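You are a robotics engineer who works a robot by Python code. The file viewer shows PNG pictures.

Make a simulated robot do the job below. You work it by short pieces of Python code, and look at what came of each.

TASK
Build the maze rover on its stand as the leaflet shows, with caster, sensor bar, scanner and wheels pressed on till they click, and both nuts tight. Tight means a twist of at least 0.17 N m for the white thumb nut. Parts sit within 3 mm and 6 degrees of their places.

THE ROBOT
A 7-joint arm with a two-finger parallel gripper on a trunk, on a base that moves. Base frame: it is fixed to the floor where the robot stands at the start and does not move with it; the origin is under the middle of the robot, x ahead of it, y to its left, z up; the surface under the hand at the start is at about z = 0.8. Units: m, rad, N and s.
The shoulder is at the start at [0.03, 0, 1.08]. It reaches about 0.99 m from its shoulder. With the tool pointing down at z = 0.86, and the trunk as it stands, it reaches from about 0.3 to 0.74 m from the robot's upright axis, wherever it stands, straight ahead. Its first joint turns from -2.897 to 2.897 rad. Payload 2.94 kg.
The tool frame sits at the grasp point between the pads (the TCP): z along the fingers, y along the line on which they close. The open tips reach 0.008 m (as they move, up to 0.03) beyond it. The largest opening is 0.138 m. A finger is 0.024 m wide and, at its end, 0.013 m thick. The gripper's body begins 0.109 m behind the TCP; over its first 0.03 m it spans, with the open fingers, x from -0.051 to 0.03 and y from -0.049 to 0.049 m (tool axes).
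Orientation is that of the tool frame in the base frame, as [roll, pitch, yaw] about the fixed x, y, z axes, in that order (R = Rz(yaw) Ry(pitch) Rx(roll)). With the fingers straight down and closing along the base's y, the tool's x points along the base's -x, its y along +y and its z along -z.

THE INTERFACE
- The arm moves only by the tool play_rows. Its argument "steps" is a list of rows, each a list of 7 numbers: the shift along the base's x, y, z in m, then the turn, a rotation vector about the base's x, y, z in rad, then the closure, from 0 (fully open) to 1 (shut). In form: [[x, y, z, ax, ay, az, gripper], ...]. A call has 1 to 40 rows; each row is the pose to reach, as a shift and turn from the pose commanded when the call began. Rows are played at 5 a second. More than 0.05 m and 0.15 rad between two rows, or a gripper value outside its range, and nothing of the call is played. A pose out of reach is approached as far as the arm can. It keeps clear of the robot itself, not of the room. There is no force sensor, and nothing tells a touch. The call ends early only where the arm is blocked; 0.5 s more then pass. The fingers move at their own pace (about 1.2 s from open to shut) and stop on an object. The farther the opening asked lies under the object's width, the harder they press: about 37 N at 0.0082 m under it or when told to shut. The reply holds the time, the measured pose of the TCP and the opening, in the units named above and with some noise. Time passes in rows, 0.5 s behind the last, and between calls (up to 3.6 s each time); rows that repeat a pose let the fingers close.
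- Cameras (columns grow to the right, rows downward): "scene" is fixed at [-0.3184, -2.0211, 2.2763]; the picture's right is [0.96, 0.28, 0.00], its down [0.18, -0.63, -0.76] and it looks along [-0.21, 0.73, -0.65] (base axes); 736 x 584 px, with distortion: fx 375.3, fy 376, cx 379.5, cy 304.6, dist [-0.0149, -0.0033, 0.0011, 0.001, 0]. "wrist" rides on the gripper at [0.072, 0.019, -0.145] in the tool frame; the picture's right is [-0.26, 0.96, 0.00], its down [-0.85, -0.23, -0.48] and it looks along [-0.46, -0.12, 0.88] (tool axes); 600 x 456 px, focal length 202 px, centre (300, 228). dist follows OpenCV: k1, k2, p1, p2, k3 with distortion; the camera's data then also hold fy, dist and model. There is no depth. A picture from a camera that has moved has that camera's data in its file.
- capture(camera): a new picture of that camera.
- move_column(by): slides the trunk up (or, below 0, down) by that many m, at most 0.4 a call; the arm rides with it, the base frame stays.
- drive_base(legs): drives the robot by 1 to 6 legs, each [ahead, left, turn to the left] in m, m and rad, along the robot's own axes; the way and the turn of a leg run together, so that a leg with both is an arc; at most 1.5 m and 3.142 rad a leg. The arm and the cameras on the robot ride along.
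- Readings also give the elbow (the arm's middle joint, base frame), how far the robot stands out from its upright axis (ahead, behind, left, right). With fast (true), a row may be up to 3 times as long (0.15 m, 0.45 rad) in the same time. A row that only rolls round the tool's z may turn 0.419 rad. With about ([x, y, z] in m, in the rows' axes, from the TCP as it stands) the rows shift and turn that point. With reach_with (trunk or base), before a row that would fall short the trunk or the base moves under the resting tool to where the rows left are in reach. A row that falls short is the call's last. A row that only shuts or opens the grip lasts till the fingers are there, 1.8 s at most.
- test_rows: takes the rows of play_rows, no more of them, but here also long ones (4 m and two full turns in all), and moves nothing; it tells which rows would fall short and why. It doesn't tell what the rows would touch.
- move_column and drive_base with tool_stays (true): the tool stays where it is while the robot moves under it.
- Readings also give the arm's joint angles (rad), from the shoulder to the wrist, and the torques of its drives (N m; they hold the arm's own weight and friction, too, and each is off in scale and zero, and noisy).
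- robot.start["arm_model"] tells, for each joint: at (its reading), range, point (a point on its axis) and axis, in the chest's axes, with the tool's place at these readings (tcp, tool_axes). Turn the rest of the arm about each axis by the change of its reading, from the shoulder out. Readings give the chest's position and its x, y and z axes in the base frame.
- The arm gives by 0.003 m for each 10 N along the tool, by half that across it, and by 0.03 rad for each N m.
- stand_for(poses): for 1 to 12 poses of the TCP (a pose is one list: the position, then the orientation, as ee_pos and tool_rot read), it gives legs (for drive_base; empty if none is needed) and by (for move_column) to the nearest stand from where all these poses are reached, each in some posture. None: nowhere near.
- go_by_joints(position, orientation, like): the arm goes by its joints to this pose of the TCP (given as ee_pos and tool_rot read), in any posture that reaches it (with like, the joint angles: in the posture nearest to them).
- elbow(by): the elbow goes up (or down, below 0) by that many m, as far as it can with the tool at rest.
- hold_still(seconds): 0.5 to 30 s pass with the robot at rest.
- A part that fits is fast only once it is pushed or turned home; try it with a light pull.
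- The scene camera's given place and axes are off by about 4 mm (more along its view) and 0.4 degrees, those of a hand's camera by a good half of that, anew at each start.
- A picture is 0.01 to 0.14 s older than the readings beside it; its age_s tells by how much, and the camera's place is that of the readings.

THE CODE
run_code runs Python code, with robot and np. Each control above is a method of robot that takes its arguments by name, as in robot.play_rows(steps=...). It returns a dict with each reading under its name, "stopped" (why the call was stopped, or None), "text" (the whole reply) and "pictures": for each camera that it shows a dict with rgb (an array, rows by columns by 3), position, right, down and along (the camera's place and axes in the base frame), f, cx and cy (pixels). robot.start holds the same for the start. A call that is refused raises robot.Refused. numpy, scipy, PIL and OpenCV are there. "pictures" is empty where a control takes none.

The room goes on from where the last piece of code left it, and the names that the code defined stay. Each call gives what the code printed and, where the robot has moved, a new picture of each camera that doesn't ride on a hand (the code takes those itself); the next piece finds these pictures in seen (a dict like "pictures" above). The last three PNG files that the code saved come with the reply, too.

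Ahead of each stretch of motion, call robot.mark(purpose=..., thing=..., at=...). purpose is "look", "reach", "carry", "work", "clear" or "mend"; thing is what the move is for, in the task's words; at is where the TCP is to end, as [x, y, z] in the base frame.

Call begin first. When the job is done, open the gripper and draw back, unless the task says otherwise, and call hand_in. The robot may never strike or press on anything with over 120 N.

Request:
begin()

```text
The code runs in /workdir/runs/start0.
time_s: 0.0
ee_pos: [0.4118, -0.1212, 1.1604]
tool_rot: [-3.141, 0.0, -3.141]
finger_gap: 0.1381
joint angles: [0.138, 0.042, -0.175, 1.644, 0.007, 1.457, -0.312]
joint torques: [0.51, -9.35, -0.04, -7.85, 0.09, 0.1, -0.01]
elbow: [0.078, -0.0127, 1.4377]
trunk travel left (down, up): [-0.3, 0.154]
robot x, y, heading: [-0.0041, 0.0009, 0.002]
stands out: [0.463, 0.283, 0.283, 0.283]
chest position: [-0.0004, -0.0003, 1.0792]
chest axes: [[1.0, 0.0, 0.0], [0.0, 1.0, 0.0], [0.0, 0.0, 1.0]]
at 0 s; pictures: scene
```

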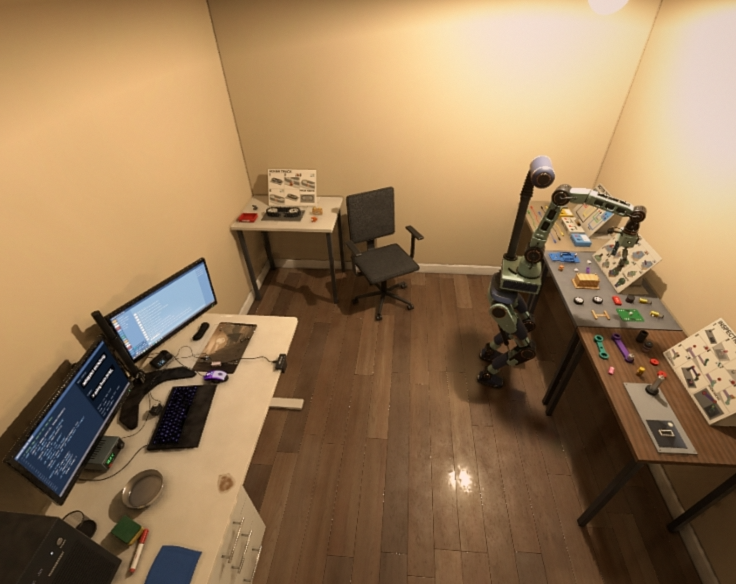

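```python
from PIL import Image
import cv2, json
print({k:(v if k not in('pictures',) else None) for k,v in robot.start.items()})
r=robot.capture(camera='wrist')
print(r['text'])
p=r['pictures']['wrist']
print({k:v for k,v in p.items() if k!='rgb'})
Image.fromarray(p['rgb']).resize((1200,912),Image.LANCZOS).save('w0.png')
s=robot.capture(camera='scene')['pictures']['scene']
print({k:v for k,v in s.items() if k!='rgb'})
Image.fromarray(s['rgb'][170:400,510:736]).resize((1130,1150),Image.LANCZOS).save('s0.png')
```

```text
{'stopped': None, 'text': 'time_s: 0.0\nee_pos: [0.4118, -0.1212, 1.1604]\ntool_rot: [-3.141, 0.0, -3.141]\nfinger_gap: 0.1381\njoint angles: [0.138, 0.042, -0.175, 1.644, 0.007, 1.457, -0.312]\njoint torques: [0.51, -9.35, -0.04, -7.85, 0.09, 0.1, -0.01]\nelbow: [0.078, -0.0127, 1.4377]\ntrunk travel left (down, up): [-0.3, 0.154]\nrobot x, y, heading: [-0.0041, 0.0009, 0.002]\nstands out: [0.463, 0.283, 0.283, 0.283]\nchest position: [-0.0004, -0.0003, 1.0792]\nchest axes: [[1.0, 0.0, 0.0], [0.0, 1.0, 0.0], [0.0, 0.0, 1.0]]', 'time_s': 0.0, 'ee_pos': [0.4118, -0.1212, 1.1604], 'tool_rot': [-3.141, 0.0, -3.141], 'finger_gap': 0.1381, 'joint angles': [0.138, 0.042, -0.175, 1.644, 0.007, 1.457, -0.312], 'joint torques': [0.51, -9.35, -0.04, -7.85, 0.09, 0.1, -0.01], 'elbow': [0.078, -0.0127, 1.4377], 'trunk travel left (down, up)': [-0.3, 0.154], 'robot x, y, heading': [-0.0041, 0.0009, 0.002], 'stands out': [0.463, 0.283, 0.283, 0.283], 'chest position': [-0.0004, -0.0003, 1.0792], 'chest axes': [[1.0, 0.0, 0.0], [0.0, 1.0, 0.0], [0.0, 0.0, 1.0]], 'pictures': None, 'arm_model': {'at': [0.13701, 0.04224, -0.17523, 1.6434, 0.0075, 1.45665, -0.31294], 'range': [[-2.86234, 2.86234], [-1.46608, 2.05949], [-2.56563, 2.56563], [0.03491, 2.56563], [-2.86234, 2.86234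], [-2.00713, 2.00713], [-3.00197, 3.00197]], 'point': [[0.03, 0.0, -0.14], [0.03, 0.0, 0.0], [0.0345, -0.0006, 0.1079], [0.0776, -0.0126, 0.3583], [0.1873, -0.0478, 0.3795], [0.4122, -0.1206, 0.3523], [0.4122, -0.1206, 0.2823]], 'axis': [[0.0, 0.0, -1.0], [0.1366, 0.9906, 0.0], [0.0419, -0.0058, 0.9991], [0.3072, 0.9516, -0.0074], [0.9452, -0.306, -0.114], [0.308, 0.9514, 0.0001], [0.0, 0.0001, -1.0]], 'slides': [False, False, False, False, False, False, False], 'tcp': [0.4122, -0.1206, 0.0803], 'tool_axes': [[-1.0, 0.0001, 0.0], [0.0001, 1.0, 0.0001], [0.0, 0.0001, -1.0]]}}
taken
{'position': array([ 0.341 , -0.1009,  1.306 ]), 'right': array([ 2.622e-01,  9.650e-01, -5.000e-04]), 'down': array([ 0.849 , -0.2303,  0.4757]), 'along': array([ 0.459 , -0.1252, -0.8796]), 'f': 201.5, 'cx': 300.0, 'cy': 228.0, 'age_s': 0.035}
{'position': array([-0.3184, -2.0211,  2.2763]), 'right': array([0.9609, 0.277 , 0.    ]), 'down': array([ 0.1807, -0.6269, -0.7578]), 'along': array([-0.2099,  0.7282, -0.6525]), 'f': 375.3, 'cx': 379.5, 'cy': 304.6, 'fy': 376.0, 'dist': array([-0.0149, -0.0033,  0.0011,  0.001 ,  0.    ]), 'model': 'radial', 'age_s': 0.023}
at 0 s; pictures: w0.png, s0.png
```

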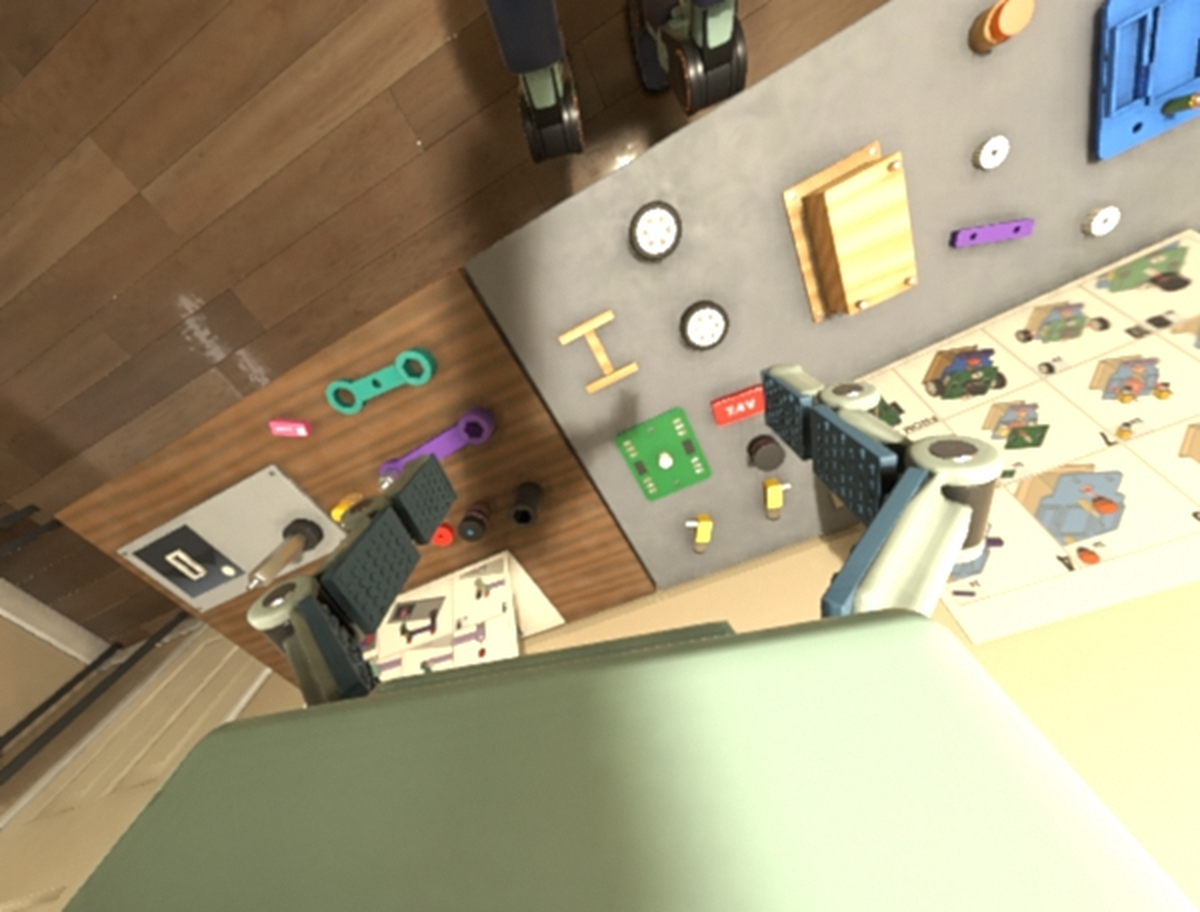

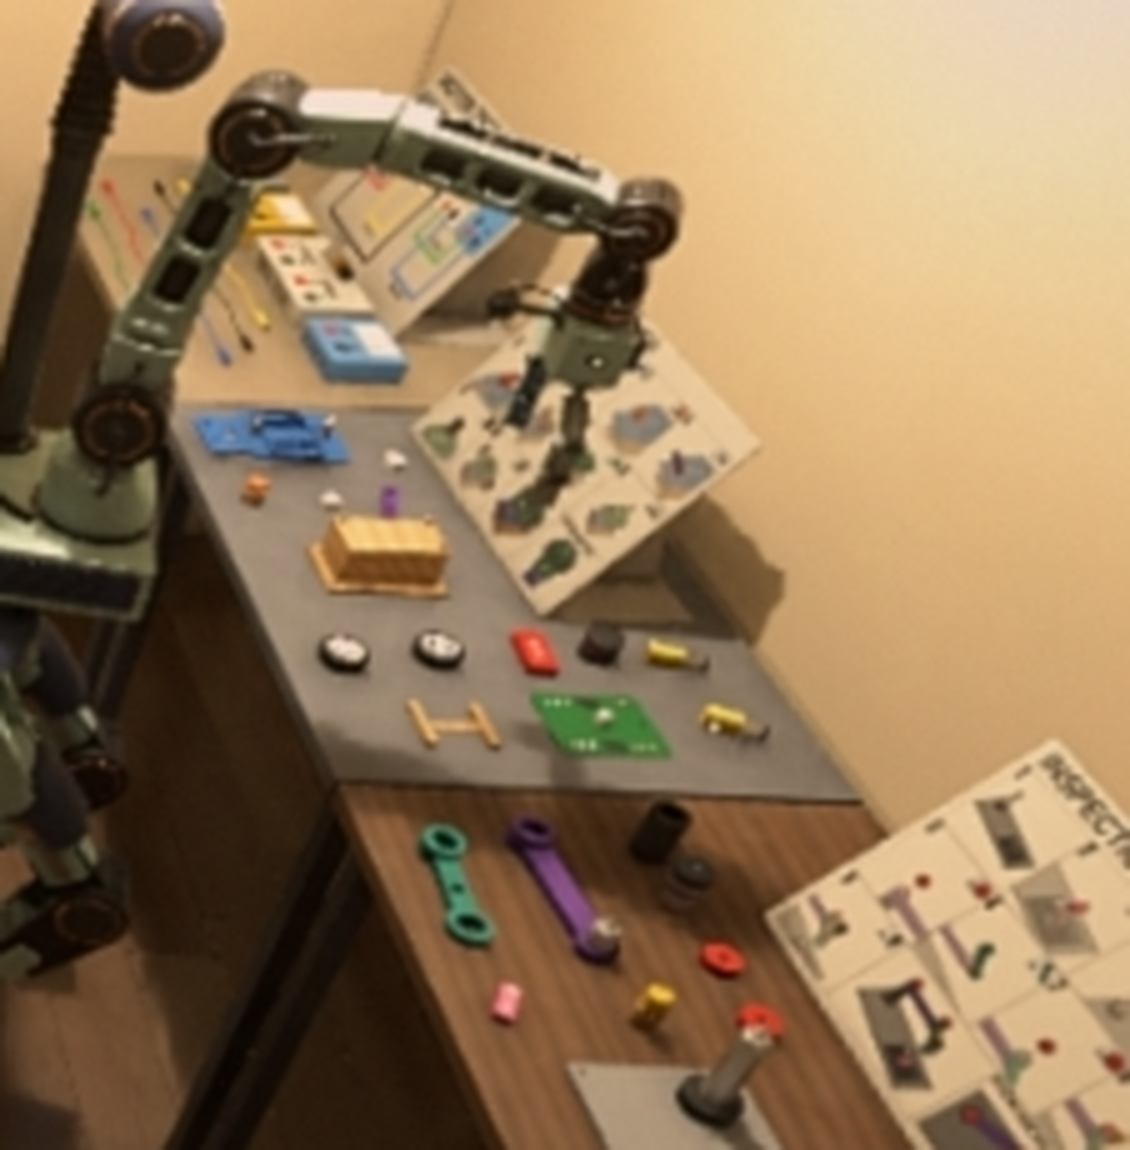

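```python
from scipy.spatial.transform import Rotation as Rot
import pickle
def camR(p): return np.array([p['right'],p['down'],p['along']])
def project(p,P):
    P=np.asarray(P,float); q=(P-p['position'])@camR(p).T
    x=q[...,0]/q[...,2]; y=q[...,1]/q[...,2]
    if 'dist' in p and p['dist'] is not None:
        k1,k2,p1,p2,k3=p['dist']; r2=x*x+y*y; f=1+k1*r2+k2*r2*r2+k3*r2**3
        x,y=x*f+2*p1*x*y+p2*(r2+2*x*x), y*f+p1*(r2+2*y*y)+2*p2*x*y
    return np.stack([p['cx']+p['f']*x,p['cy']+p.get('fy',p['f'])*y],-1)
def ray(p,u,v):
    if 'dist' in p and p['dist'] is not None:
        K=np.array([[p['f'],0,p['cx']],[0,p.get('fy',p['f']),p['cy']],[0,0,1]])
        x,y=cv2.undistortPoints(np.array([[[u,v]]],float),K,np.array(p['dist']))[0,0]
    else: x=(u-p['cx'])/p['f']; y=(v-p['cy'])/p['f']
    d=np.array([x,y,1.])@camR(p); return d/np.linalg.norm(d)
def onz(p,u,v,z):
    d=ray(p,u,v); return p['position']+d*(z-p['position'][2])/d[2]
def tri(obs):
    A=np.zeros((3,3));b=np.zeros(3)
    for p,u,v in obs:
        d=ray(p,u,v);M=np.eye(3)-np.outer(d,d);A+=M;b+=M@p['position']
    X=np.linalg.solve(A,b)
    return X,[np.round(project(p,X)-[u,v],2) for p,u,v in obs]
def ortho(p,x0,x1,y0,y1,z,res=0.001,grid=0.05,name=None):
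    # picture: up = +x, left = +y
    xs=np.arange(x1,x0,-res);ys=np.arange(y1,y0,-res)
    Y,X=np.meshgrid(ys,xs);P=np.stack([X,Y,np.full_like(X,z)],-1)
    uv=project(p,P).astype(np.float32)
    im=cv2.remap(p['rgb'],uv[...,0],uv[...,1],cv2.INTER_CUBIC)
    im=np.ascontiguousarray(im)
    if grid:
        ov=im.copy()
        for gx in np.arange(np.ceil(x0/grid)*grid,x1,grid):
            r_=int(round((x1-gx)/res));cv2.line(ov,(0,r_),(im.shape[1],r_),(0,255,255),1)
            cv2.putText(im,'%.3f'%gx,(2,r_-2),0,0.4,(255,0,0),1);cv2.putText(ov,'%.3f'%gx,(2,r_-2),0,0.4,(255,0,0),1)
        for gy in np.arange(np.ceil(y0/grid)*grid,y1,grid):
            c_=int(round((y1-gy)/res));cv2.line(ov,(c_,0),(c_,im.shape[0]),(0,255,255),1)
            cv2.putText(im,'%.3f'%gy,(c_+2,12),0,0.4,(255,0,0),1);cv2.putText(ov,'%.3f'%gy,(c_+2,12),0,0.4,(255,0,0),1)
        im=cv2.addWeighted(im,0.7,ov,0.3,0)
    if name: Image.fromarray(im).save(name)
    return im
W0=p;S0=s
ortho(W0,0.2,0.95,-0.65,0.6,0.8,res=0.001,grid=0.1,name='o0.png')
ortho(S0,0.2,0.95,-0.65,0.6,0.8,res=0.001,grid=0.1,name='o1.png')
Image.fromarray(p['rgb'][100:340,400:600]).rotate(180).resize((1000,1200),Image.LANCZOS).save('w0.png')
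```

```text
at 0 s; pictures: o0.png, o1.png, w0.png
```

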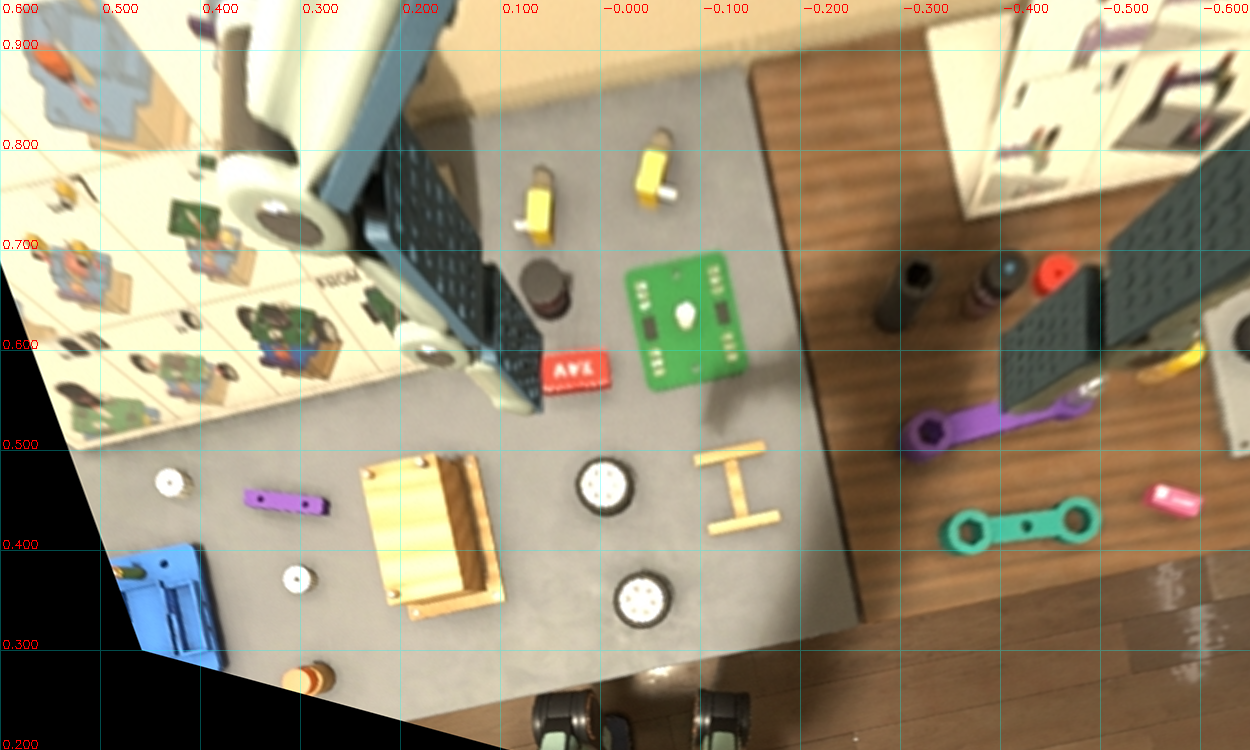

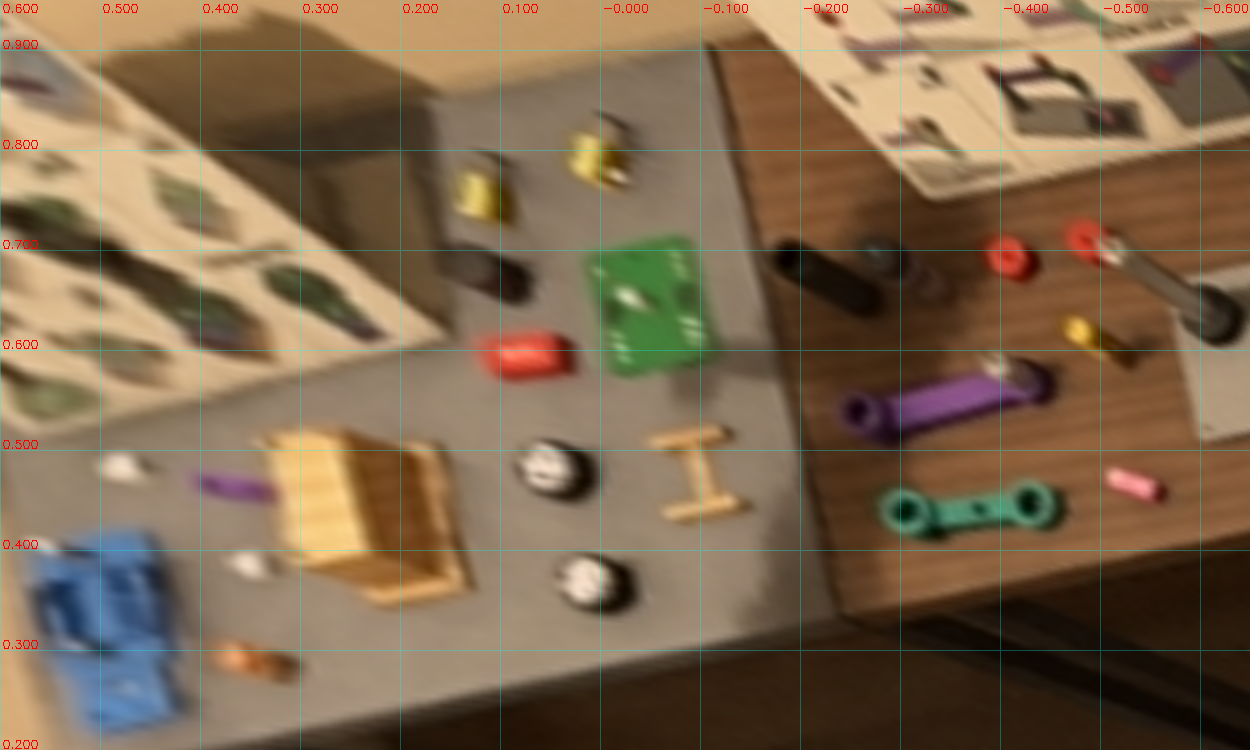

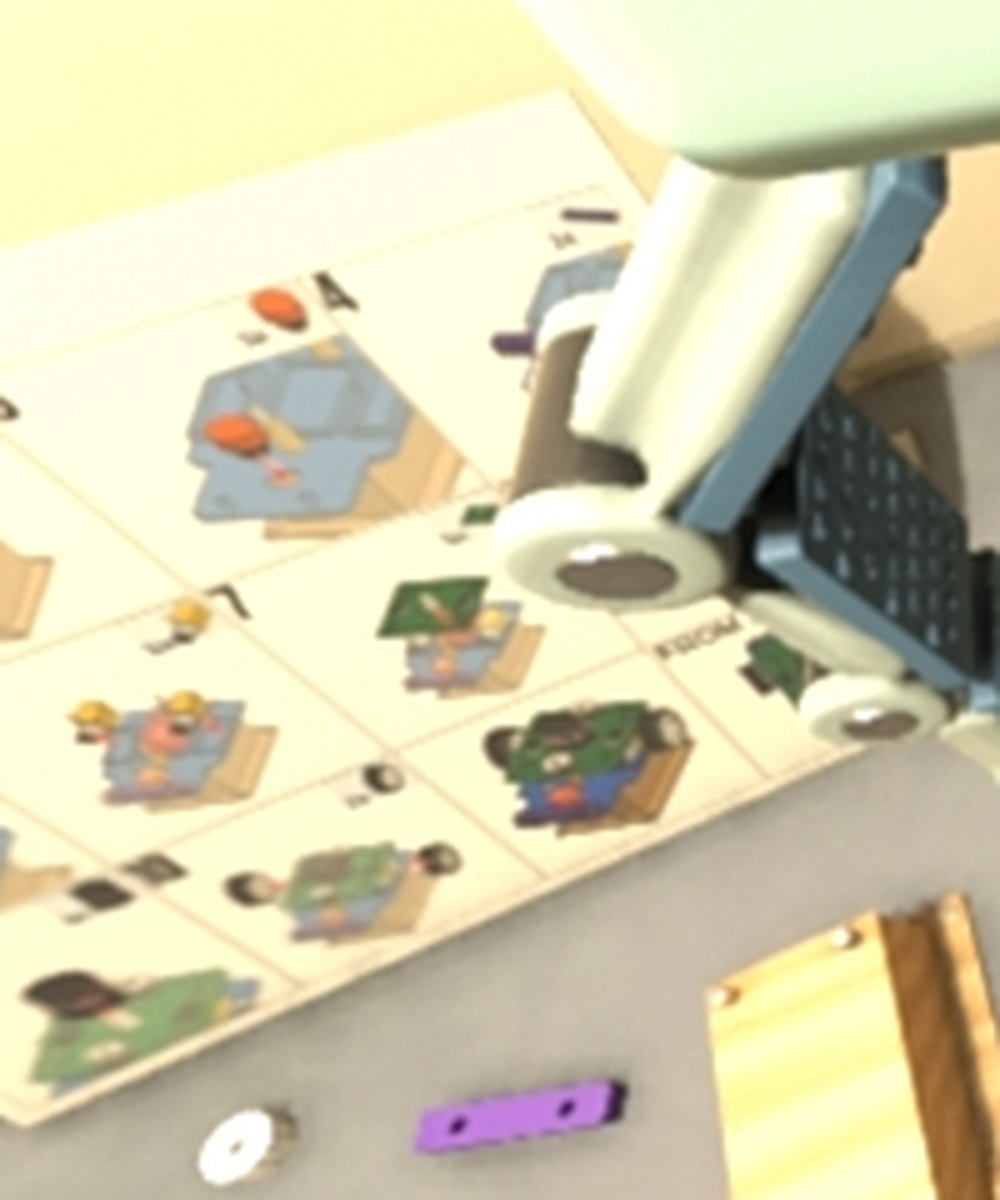

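```python
def crop(p,u0,v0,w,h,sc,name,step=10,rot=False):
    im=Image.fromarray(p['rgb'][v0:v0+h,u0:u0+w]).resize((w*sc,h*sc),Image.BICUBIC)
    a=np.array(im)
    if step:
        for u in range((u0//step+1)*step,u0+w,step):
            c=int((u-u0+0.5)*sc);cv2.line(a,(c,0),(c,8),(255,0,0),1);cv2.putText(a,str(u),(c-10,20),0,0.35,(255,0,0),1)
        for v in range((v0//step+1)*step,v0+h,step):
            c=int((v-v0+0.5)*sc);cv2.line(a,(0,c),(8,c),(255,0,0),1);cv2.putText(a,str(v),(10,c+4),0,0.35,(255,0,0),1)
    Image.fromarray(a).save(name)
def W(u,v): return (W0,u/2-0.25,v/2-0.25)
def S(u,v): return (S0,510+u/5-0.4,170+v/5-0.4)
print('table corner',tri([W(464,268),S(335,784)]))
print('table far corner',tri([W(655,589),S(862,801)]))
print('wheel',tri([W(655,230),S(343,648)]))
print('wheel',tri([W(705,325),S(440,644)]))
print('leaf bl',tri([W(1193,230),S(411,430)]))
print('leaf tr',tri([W(973,643),S(760,442)]))
print('stand',tri([W(897,165),S(343,518)]))
print('stand',tri([W(909,282),S(428,518)]))
```

```text
table corner (array([ 0.32822749, -0.25596949,  0.80908129]), [array([-0.05, -0.33]), array([0.12, 0.04])])
table far corner (array([ 0.87452273, -0.14750606,  0.82198258]), [array([1.09, 3.29]), array([-2.15,  0.91])])
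wheel (array([ 0.34711233, -0.04634871,  0.84420406]), [array([ 0.04, -0.51]), array([0.15, 0.07])])
wheel (array([ 0.45384948, -0.01320044,  0.84979457]), [array([-0.09,  1.3 ]), array([-0.51, -0.07])])
leaf bl (array([0.48069193, 0.4493111 , 0.86360992]), [array([ 1.42, -1.33]), array([0.32, 0.21])])
leaf tr (array([0.73010276, 0.13507559, 1.08317629]), [array([6.37, 6.03]), array([-1.36,  1.64])])
stand (array([0.35164273, 0.1514181 , 0.89700391]), [array([ 0.88, -1.65]), array([0.33, 0.22])])
stand (array([0.44543978, 0.15745296, 0.91312494]), [array([ 0.23, -0.74]), array([0.22, 0.07])])
at 0 s; pictures: none, as the robot has not moved
```

```python
from scipy.spatial.transform import Slerp
from scipy.interpolate import PchipInterpolator
class St: pass
G=St()
G.p=np.array(robot.start['ee_pos']);G.R=Rot.from_euler('xyz',robot.start['tool_rot']);G.g=0.0;G.last=robot.start
G.R=Rot.from_euler('xyz',[np.pi,0,np.pi])
PICS={}
def Rdown(yaw=0,pitch=0,roll=0):
    # yaw (deg) about base z from the start orientation; pitch>0 swings the fingers toward tool -x (forward); roll about tool x
    return Rot.from_euler('z',yaw,degrees=True)*Rot.from_euler('y',-pitch,degrees=True)*Rot.from_euler('x',roll,degrees=True)*Rot.from_euler('xyz',[np.pi,0,np.pi])
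def meas(r=None):
    r=r or G.last
    return np.array(r['ee_pos']),Rot.from_euler('xyz',r['tool_rot'])
def plan(wps,v=0.045,w=0.14,ease=True):
    # wps: list of (pos,R,g) ; returns list of absolute poses
    out=[];p0,R0,g0=G.p,G.R,G.g
    for k,wp in enumerate(wps):
        p1=np.array(wp[0],float) if wp[0] is not None else p0
        R1=wp[1] if wp[1] is not None else R0
        g1=wp[2] if len(wp)>2 and wp[2] is not None else g0
        vv=wp[3] if len(wp)>3 else v
        rv=(R1*R0.inv()).as_rotvec()
        n=max(1,int(np.ceil(np.linalg.norm(p1-p0)/vv-1e-9)),int(np.ceil(np.linalg.norm(rv)/w-1e-9)))
        for i in range(1,n+1):
            t=i/n;out.append((p0+(p1-p0)*t,Rot.from_rotvec(rv*t)*R0,g0+(g1-g0)*t))
        p0,R0,g0=p1,R1,g1
    return out
def rows_of(poses):
    return [list(map(float,np.r_[p-G.p,(R*G.R.inv()).as_rotvec(),np.clip(g,0,1)])) for p,R,g in poses]
def report(r):
    p,R=meas(r)
    print('t',r['time_s'],'pos',p,'err_mm',np.round((p-G.p)*1000,1),'rot_err_deg',np.round(np.degrees((R*G.R.inv()).as_rotvec()),2),'gap',r['finger_gap'],'stopped',r['stopped'])
    print('   q',r['joint angles'],'tau',r['joint torques'])
def play(poses,quiet=False,**kw):
    while poses:
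        ch=poses[:40];poses=poses[40:]
        r=robot.play_rows(steps=rows_of(ch),**kw)
        G.p,G.R,G.g=ch[-1];G.last=r
        if r['stopped']:
            print('STOPPED',r['text']);break
    if not quiet: report(r)
    return r
def go(*wps,quiet=False,**kw): return play(plan(list(wps),**kw),quiet=quiet)
def test(*wps):
    ps=[(np.array(w[0],float),w[1],G.g) for w in wps]
    r=robot.test_rows(steps=rows_of(ps));print(r['text']);return r
def snap(name,sc=2,save=True,n=1):
    ps=[robot.capture(camera='wrist')['pictures']['wrist'] for _ in range(n)]
    p=dict(ps[-1])
    if n>1:
        p['rgb']=np.clip(np.mean([q['rgb'].astype(float) for q in ps],0)+0.5,0,255).astype(np.uint8)
        for k in('position','right','down','along'): p[k]=np.mean([q[k] for q in ps],0)
    p['tcp'],p['R']=meas();p['cmd']=(G.p.copy(),G.R);p['gap']=G.last['finger_gap']
    PICS[name]=p
    if save: Image.fromarray(p['rgb']).resize((600*sc,456*sc),Image.LANCZOS).save(name+'.png')
    return p
Rl=Rdown(11.5,45)
print(Rl.as_matrix().T)
pl=np.array([0.53,0.32,1.09])
test((pl,Rl))
```

```text
[[-6.92911404e-01 -1.40974418e-01 -7.07106781e-01]
 [-1.99367934e-01  9.79924705e-01  1.66533454e-16]
 [ 6.92911404e-01  1.40974418e-01 -7.07106781e-01]]
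every row is in reach
at 0 s; pictures: scene
```

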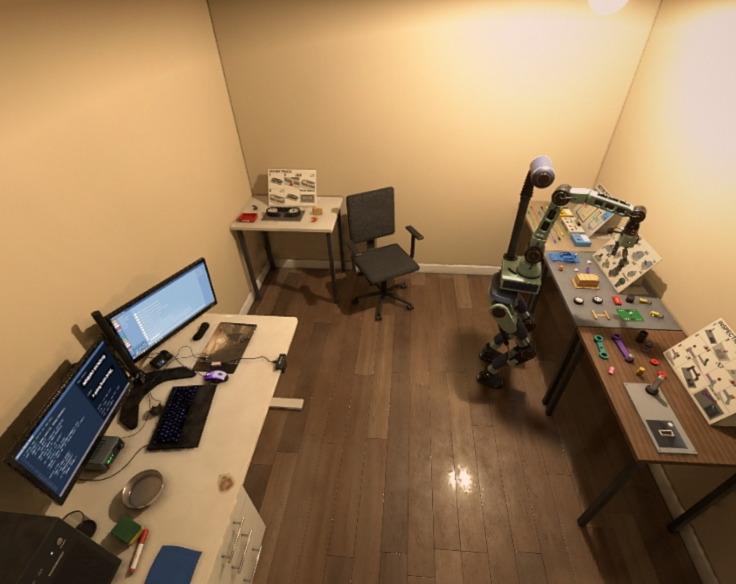

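```python
robot.mark(purpose='look',thing='leaflet',at=list(pl))
go(([0.47,0.10,1.125],Rdown(6,20)))
snap('a1',n=4)
go((pl,Rl))
snap('a2',n=4)
```

```text
t 2.2 pos [0.4706 0.1005 1.127 ] err_mm [0.6 0.5 2. ] rot_err_deg [-0.05  0.17 -0.19] gap 0.1381 stopped None
   q [-0.398, -0.056, -0.133, 1.887, -0.077, 0.97, 0.195] tau [0.83, -8.35, -0.12, -8.33, 0.03, -0.55, -0.07]
t 7.1 pos [0.529  0.3204 1.0913] err_mm [-1.   0.4  1.3] rot_err_deg [-0.05  0.36  0.02] gap 0.1381 stopped None
   q [-2.775, -0.648, -1.642, 1.904, -1.511, 1.065, 1.503] tau [0.92, 11.07, 6.24, -6.51, -0.99, -0.06, 0.01]
at 7 s; pictures: scene, a1.png, a2.png
```

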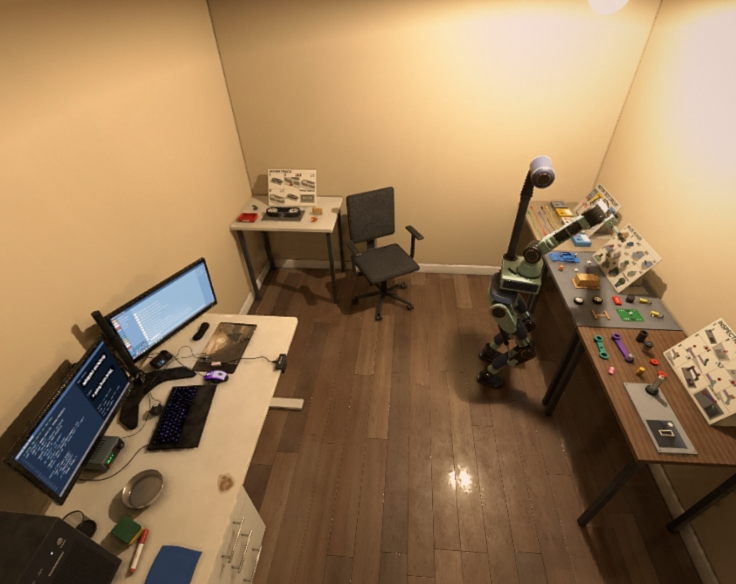

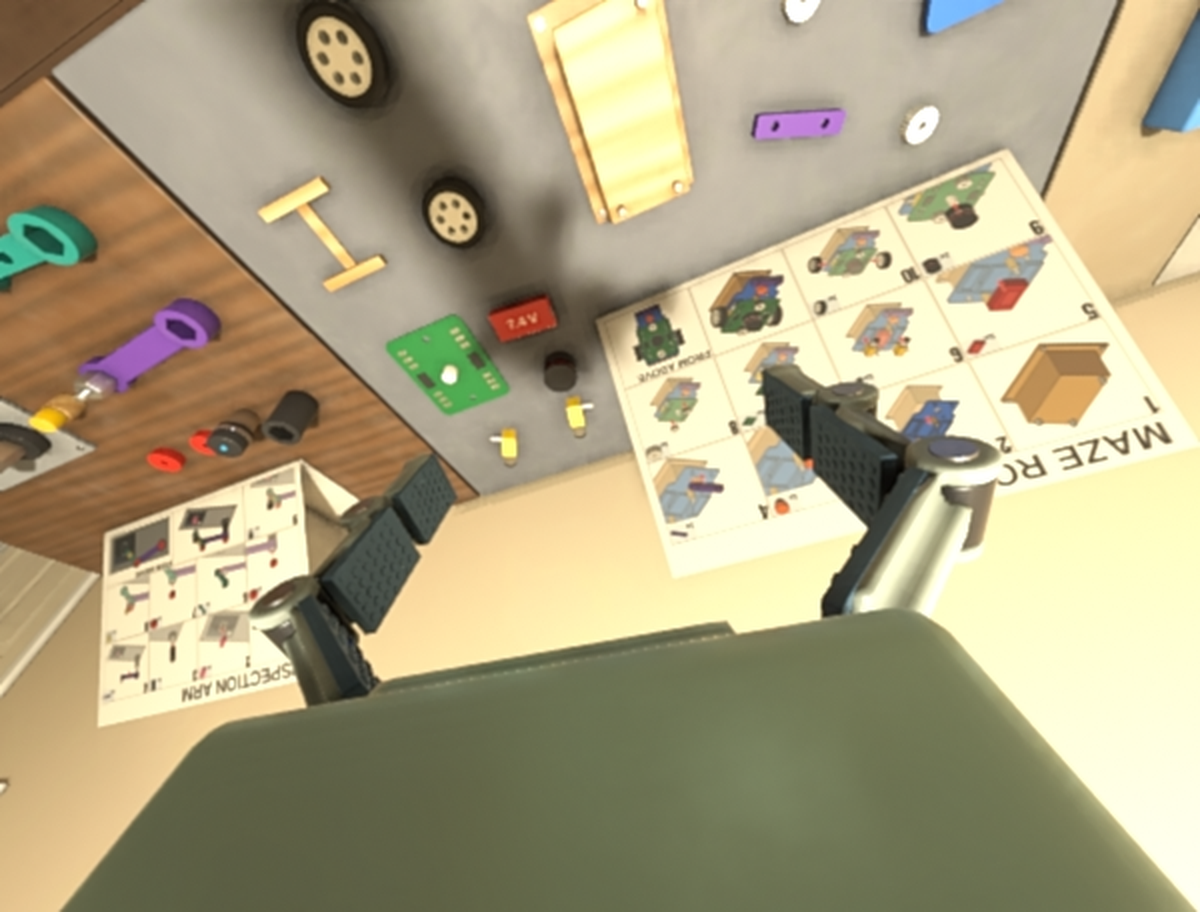

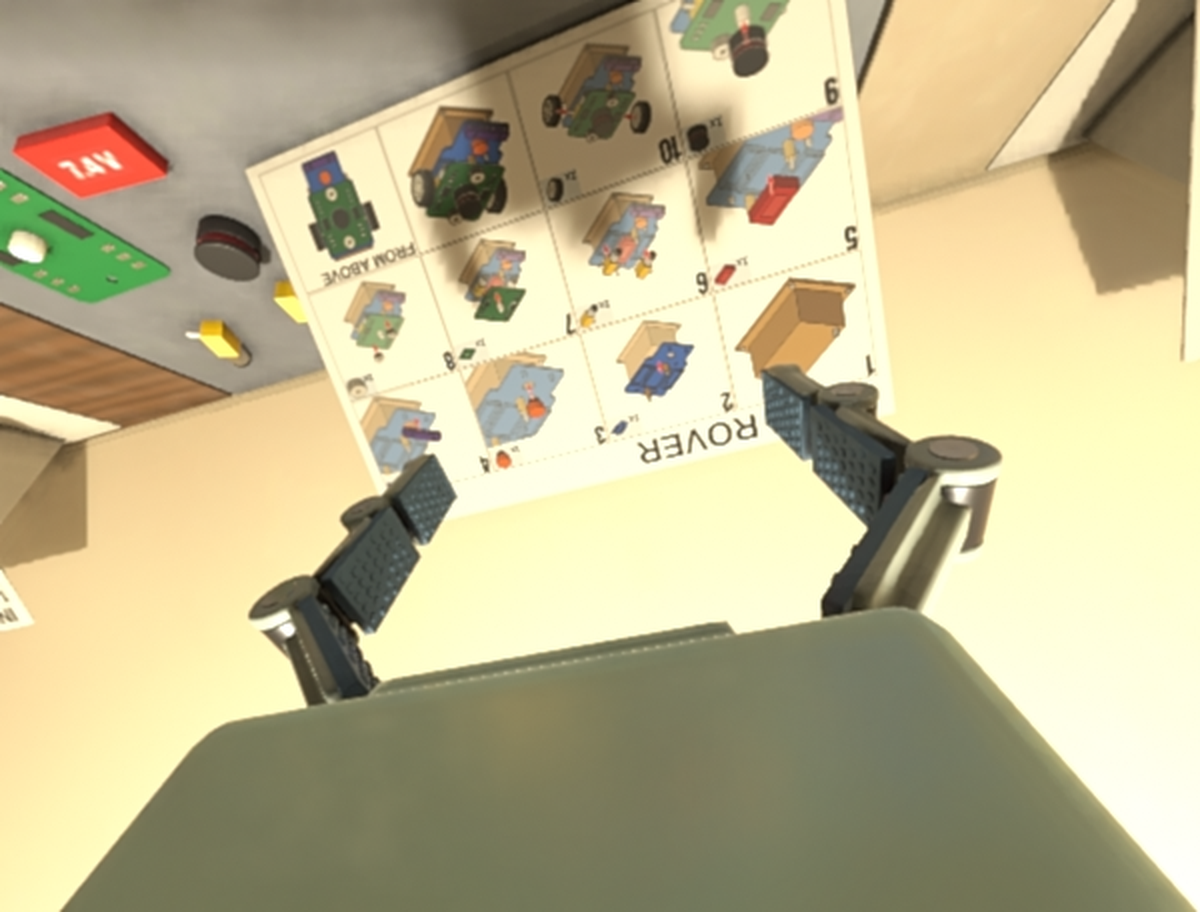

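```python
def O(n,u,v,sc=2): return (PICS[n],(u+0.5)/sc-0.5,(v+0.5)/sc-0.5)
PICS['w0']=W0
BR,e=tri([O('a1',597,321),O('a2',246,169)]);print(BR,e)
BL,e=tri([O('a1',1006,150),O('w0',1193,230)]);print(BL,e)
TR,e=tri([O('a1',673,577),O('w0',973,643)]);print(TR,e)
TL,e=tri([O('a1',1196,443),O('a2',893,411)]);print(TL,e)
def planeview(p,Org,ex,ey,w,h,res):
    a=np.arange(0,w,res);b=np.arange(0,h,res);A,B=np.meshgrid(a,b)
    P=Org+A[...,None]*ex+B[...,None]*ey
    uv=project(p,P).astype(np.float32)
    return cv2.remap(p['rgb'],uv[...,0],uv[...,1],cv2.INTER_LANCZOS4)
ex=(BR-BL);Wl=np.linalg.norm(ex);ex/=Wl;ey=(BR-TR+BL-TL)/2;ey-=ex*(ey@ex);Hl=np.linalg.norm(ey);ey/=Hl
print(Wl,Hl,ex,ey,np.cross(ey,ex))
LO=BL-ey*Hl;Lex,Ley=ex,ey
p=snap('a2',n=12,save=False)
Image.fromarray(planeview(p,LO,ex,ey,Wl,Hl,0.00025)).save('leaf.png')
print(G.last['elbow'],G.last['chest position'])
```

```text
[0.59722932 0.10662316 0.80291044] [array([-0.13, -0.39]), array([0.43, 0.67])]
[0.49538773 0.49922271 0.82174961] [array([-0.03,  0.34]), array([-0.06, -0.24])]
[0.74033893 0.14002492 1.06486656] [array([0.06, 0.14]), array([-0.15, -0.1 ])]
[0.64531773 0.54910619 1.06267354] [array([-0.39, -0.14]), array([0.3 , 0.23])]
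0.40603082545444275 0.29358777485639675 [ 0.25082229 -0.96692056 -0.04639839] [-0.51203617 -0.0918421  -0.85403981] [-0.82152732 -0.23796987  0.51813435]
[0.2462, -0.0475, 1.3649] [-0.0003, -0.0003, 1.0791]
at 7 s; pictures: leaf.png
```

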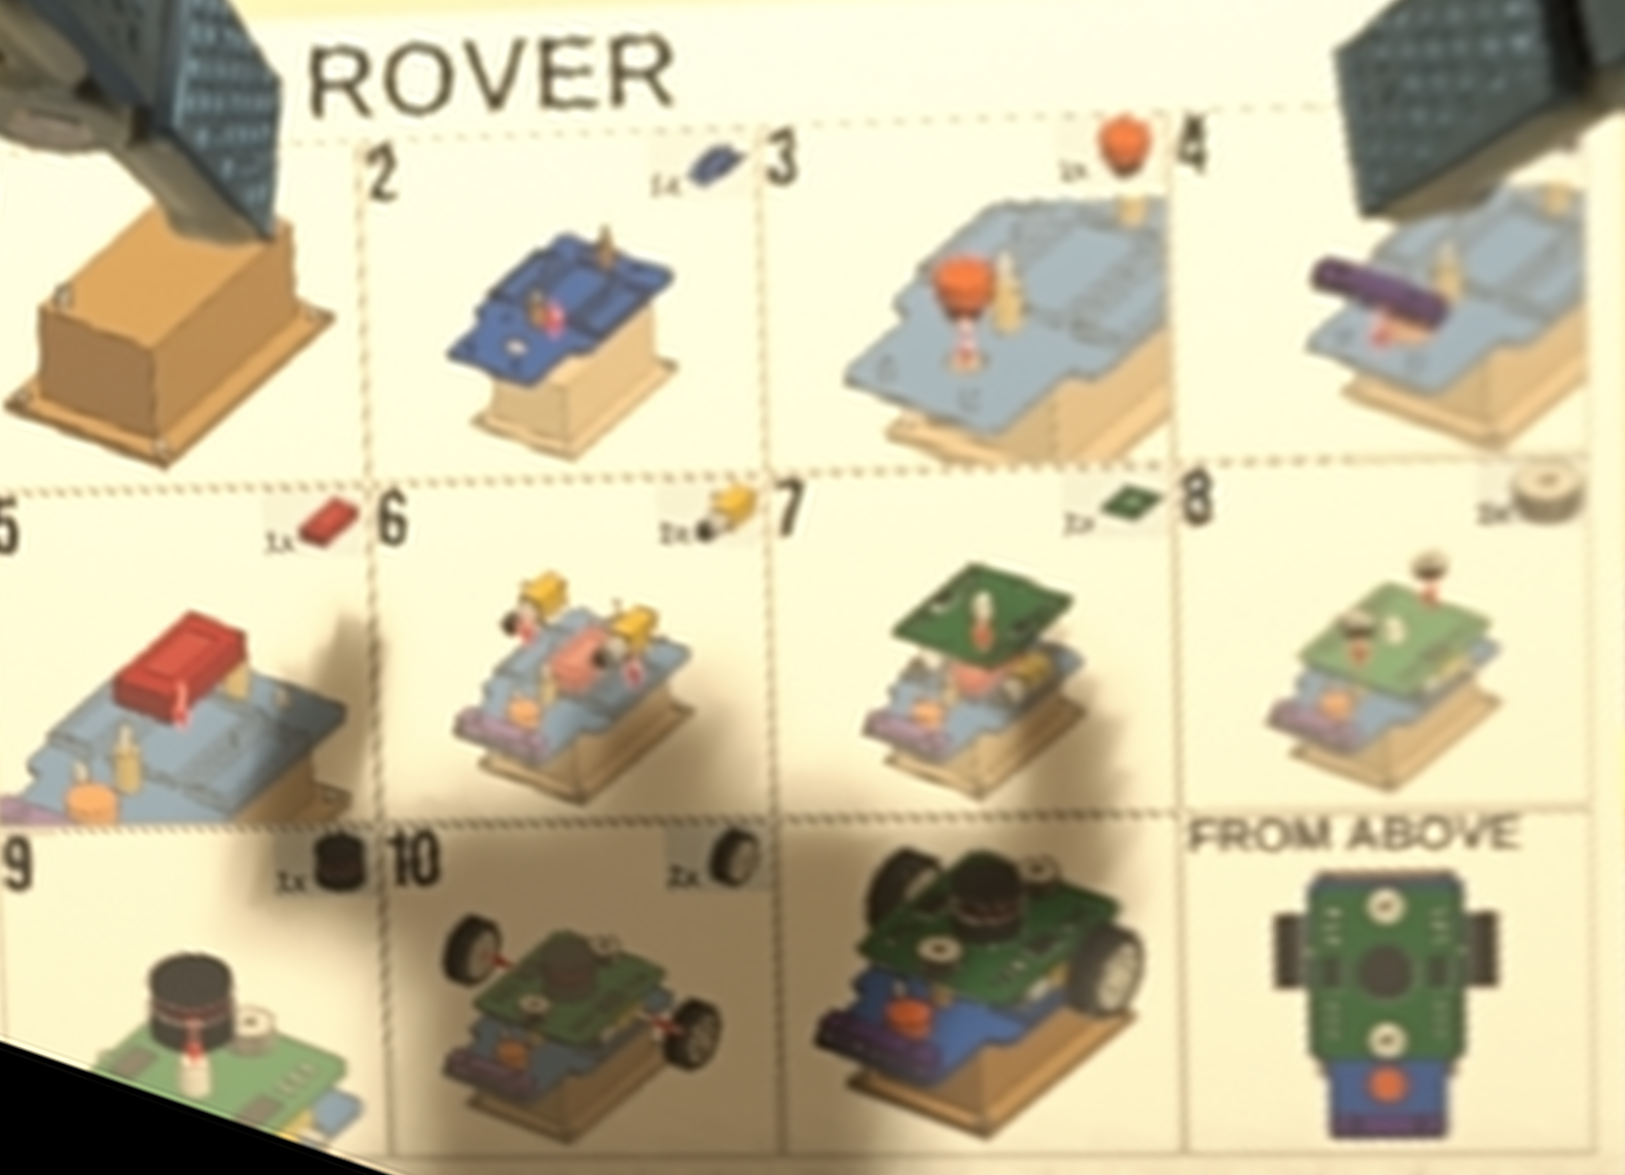

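```python
crop(PICS['a2'],0,40,170,160,7,'c1.png')
crop(PICS['a1'],120,0,240,240,5,'c2.png')
crop(PICS['w0'],380,0,220,170,6,'c3.png')
```

```text
at 7 s; pictures: c1.png, c2.png, c3.png
```

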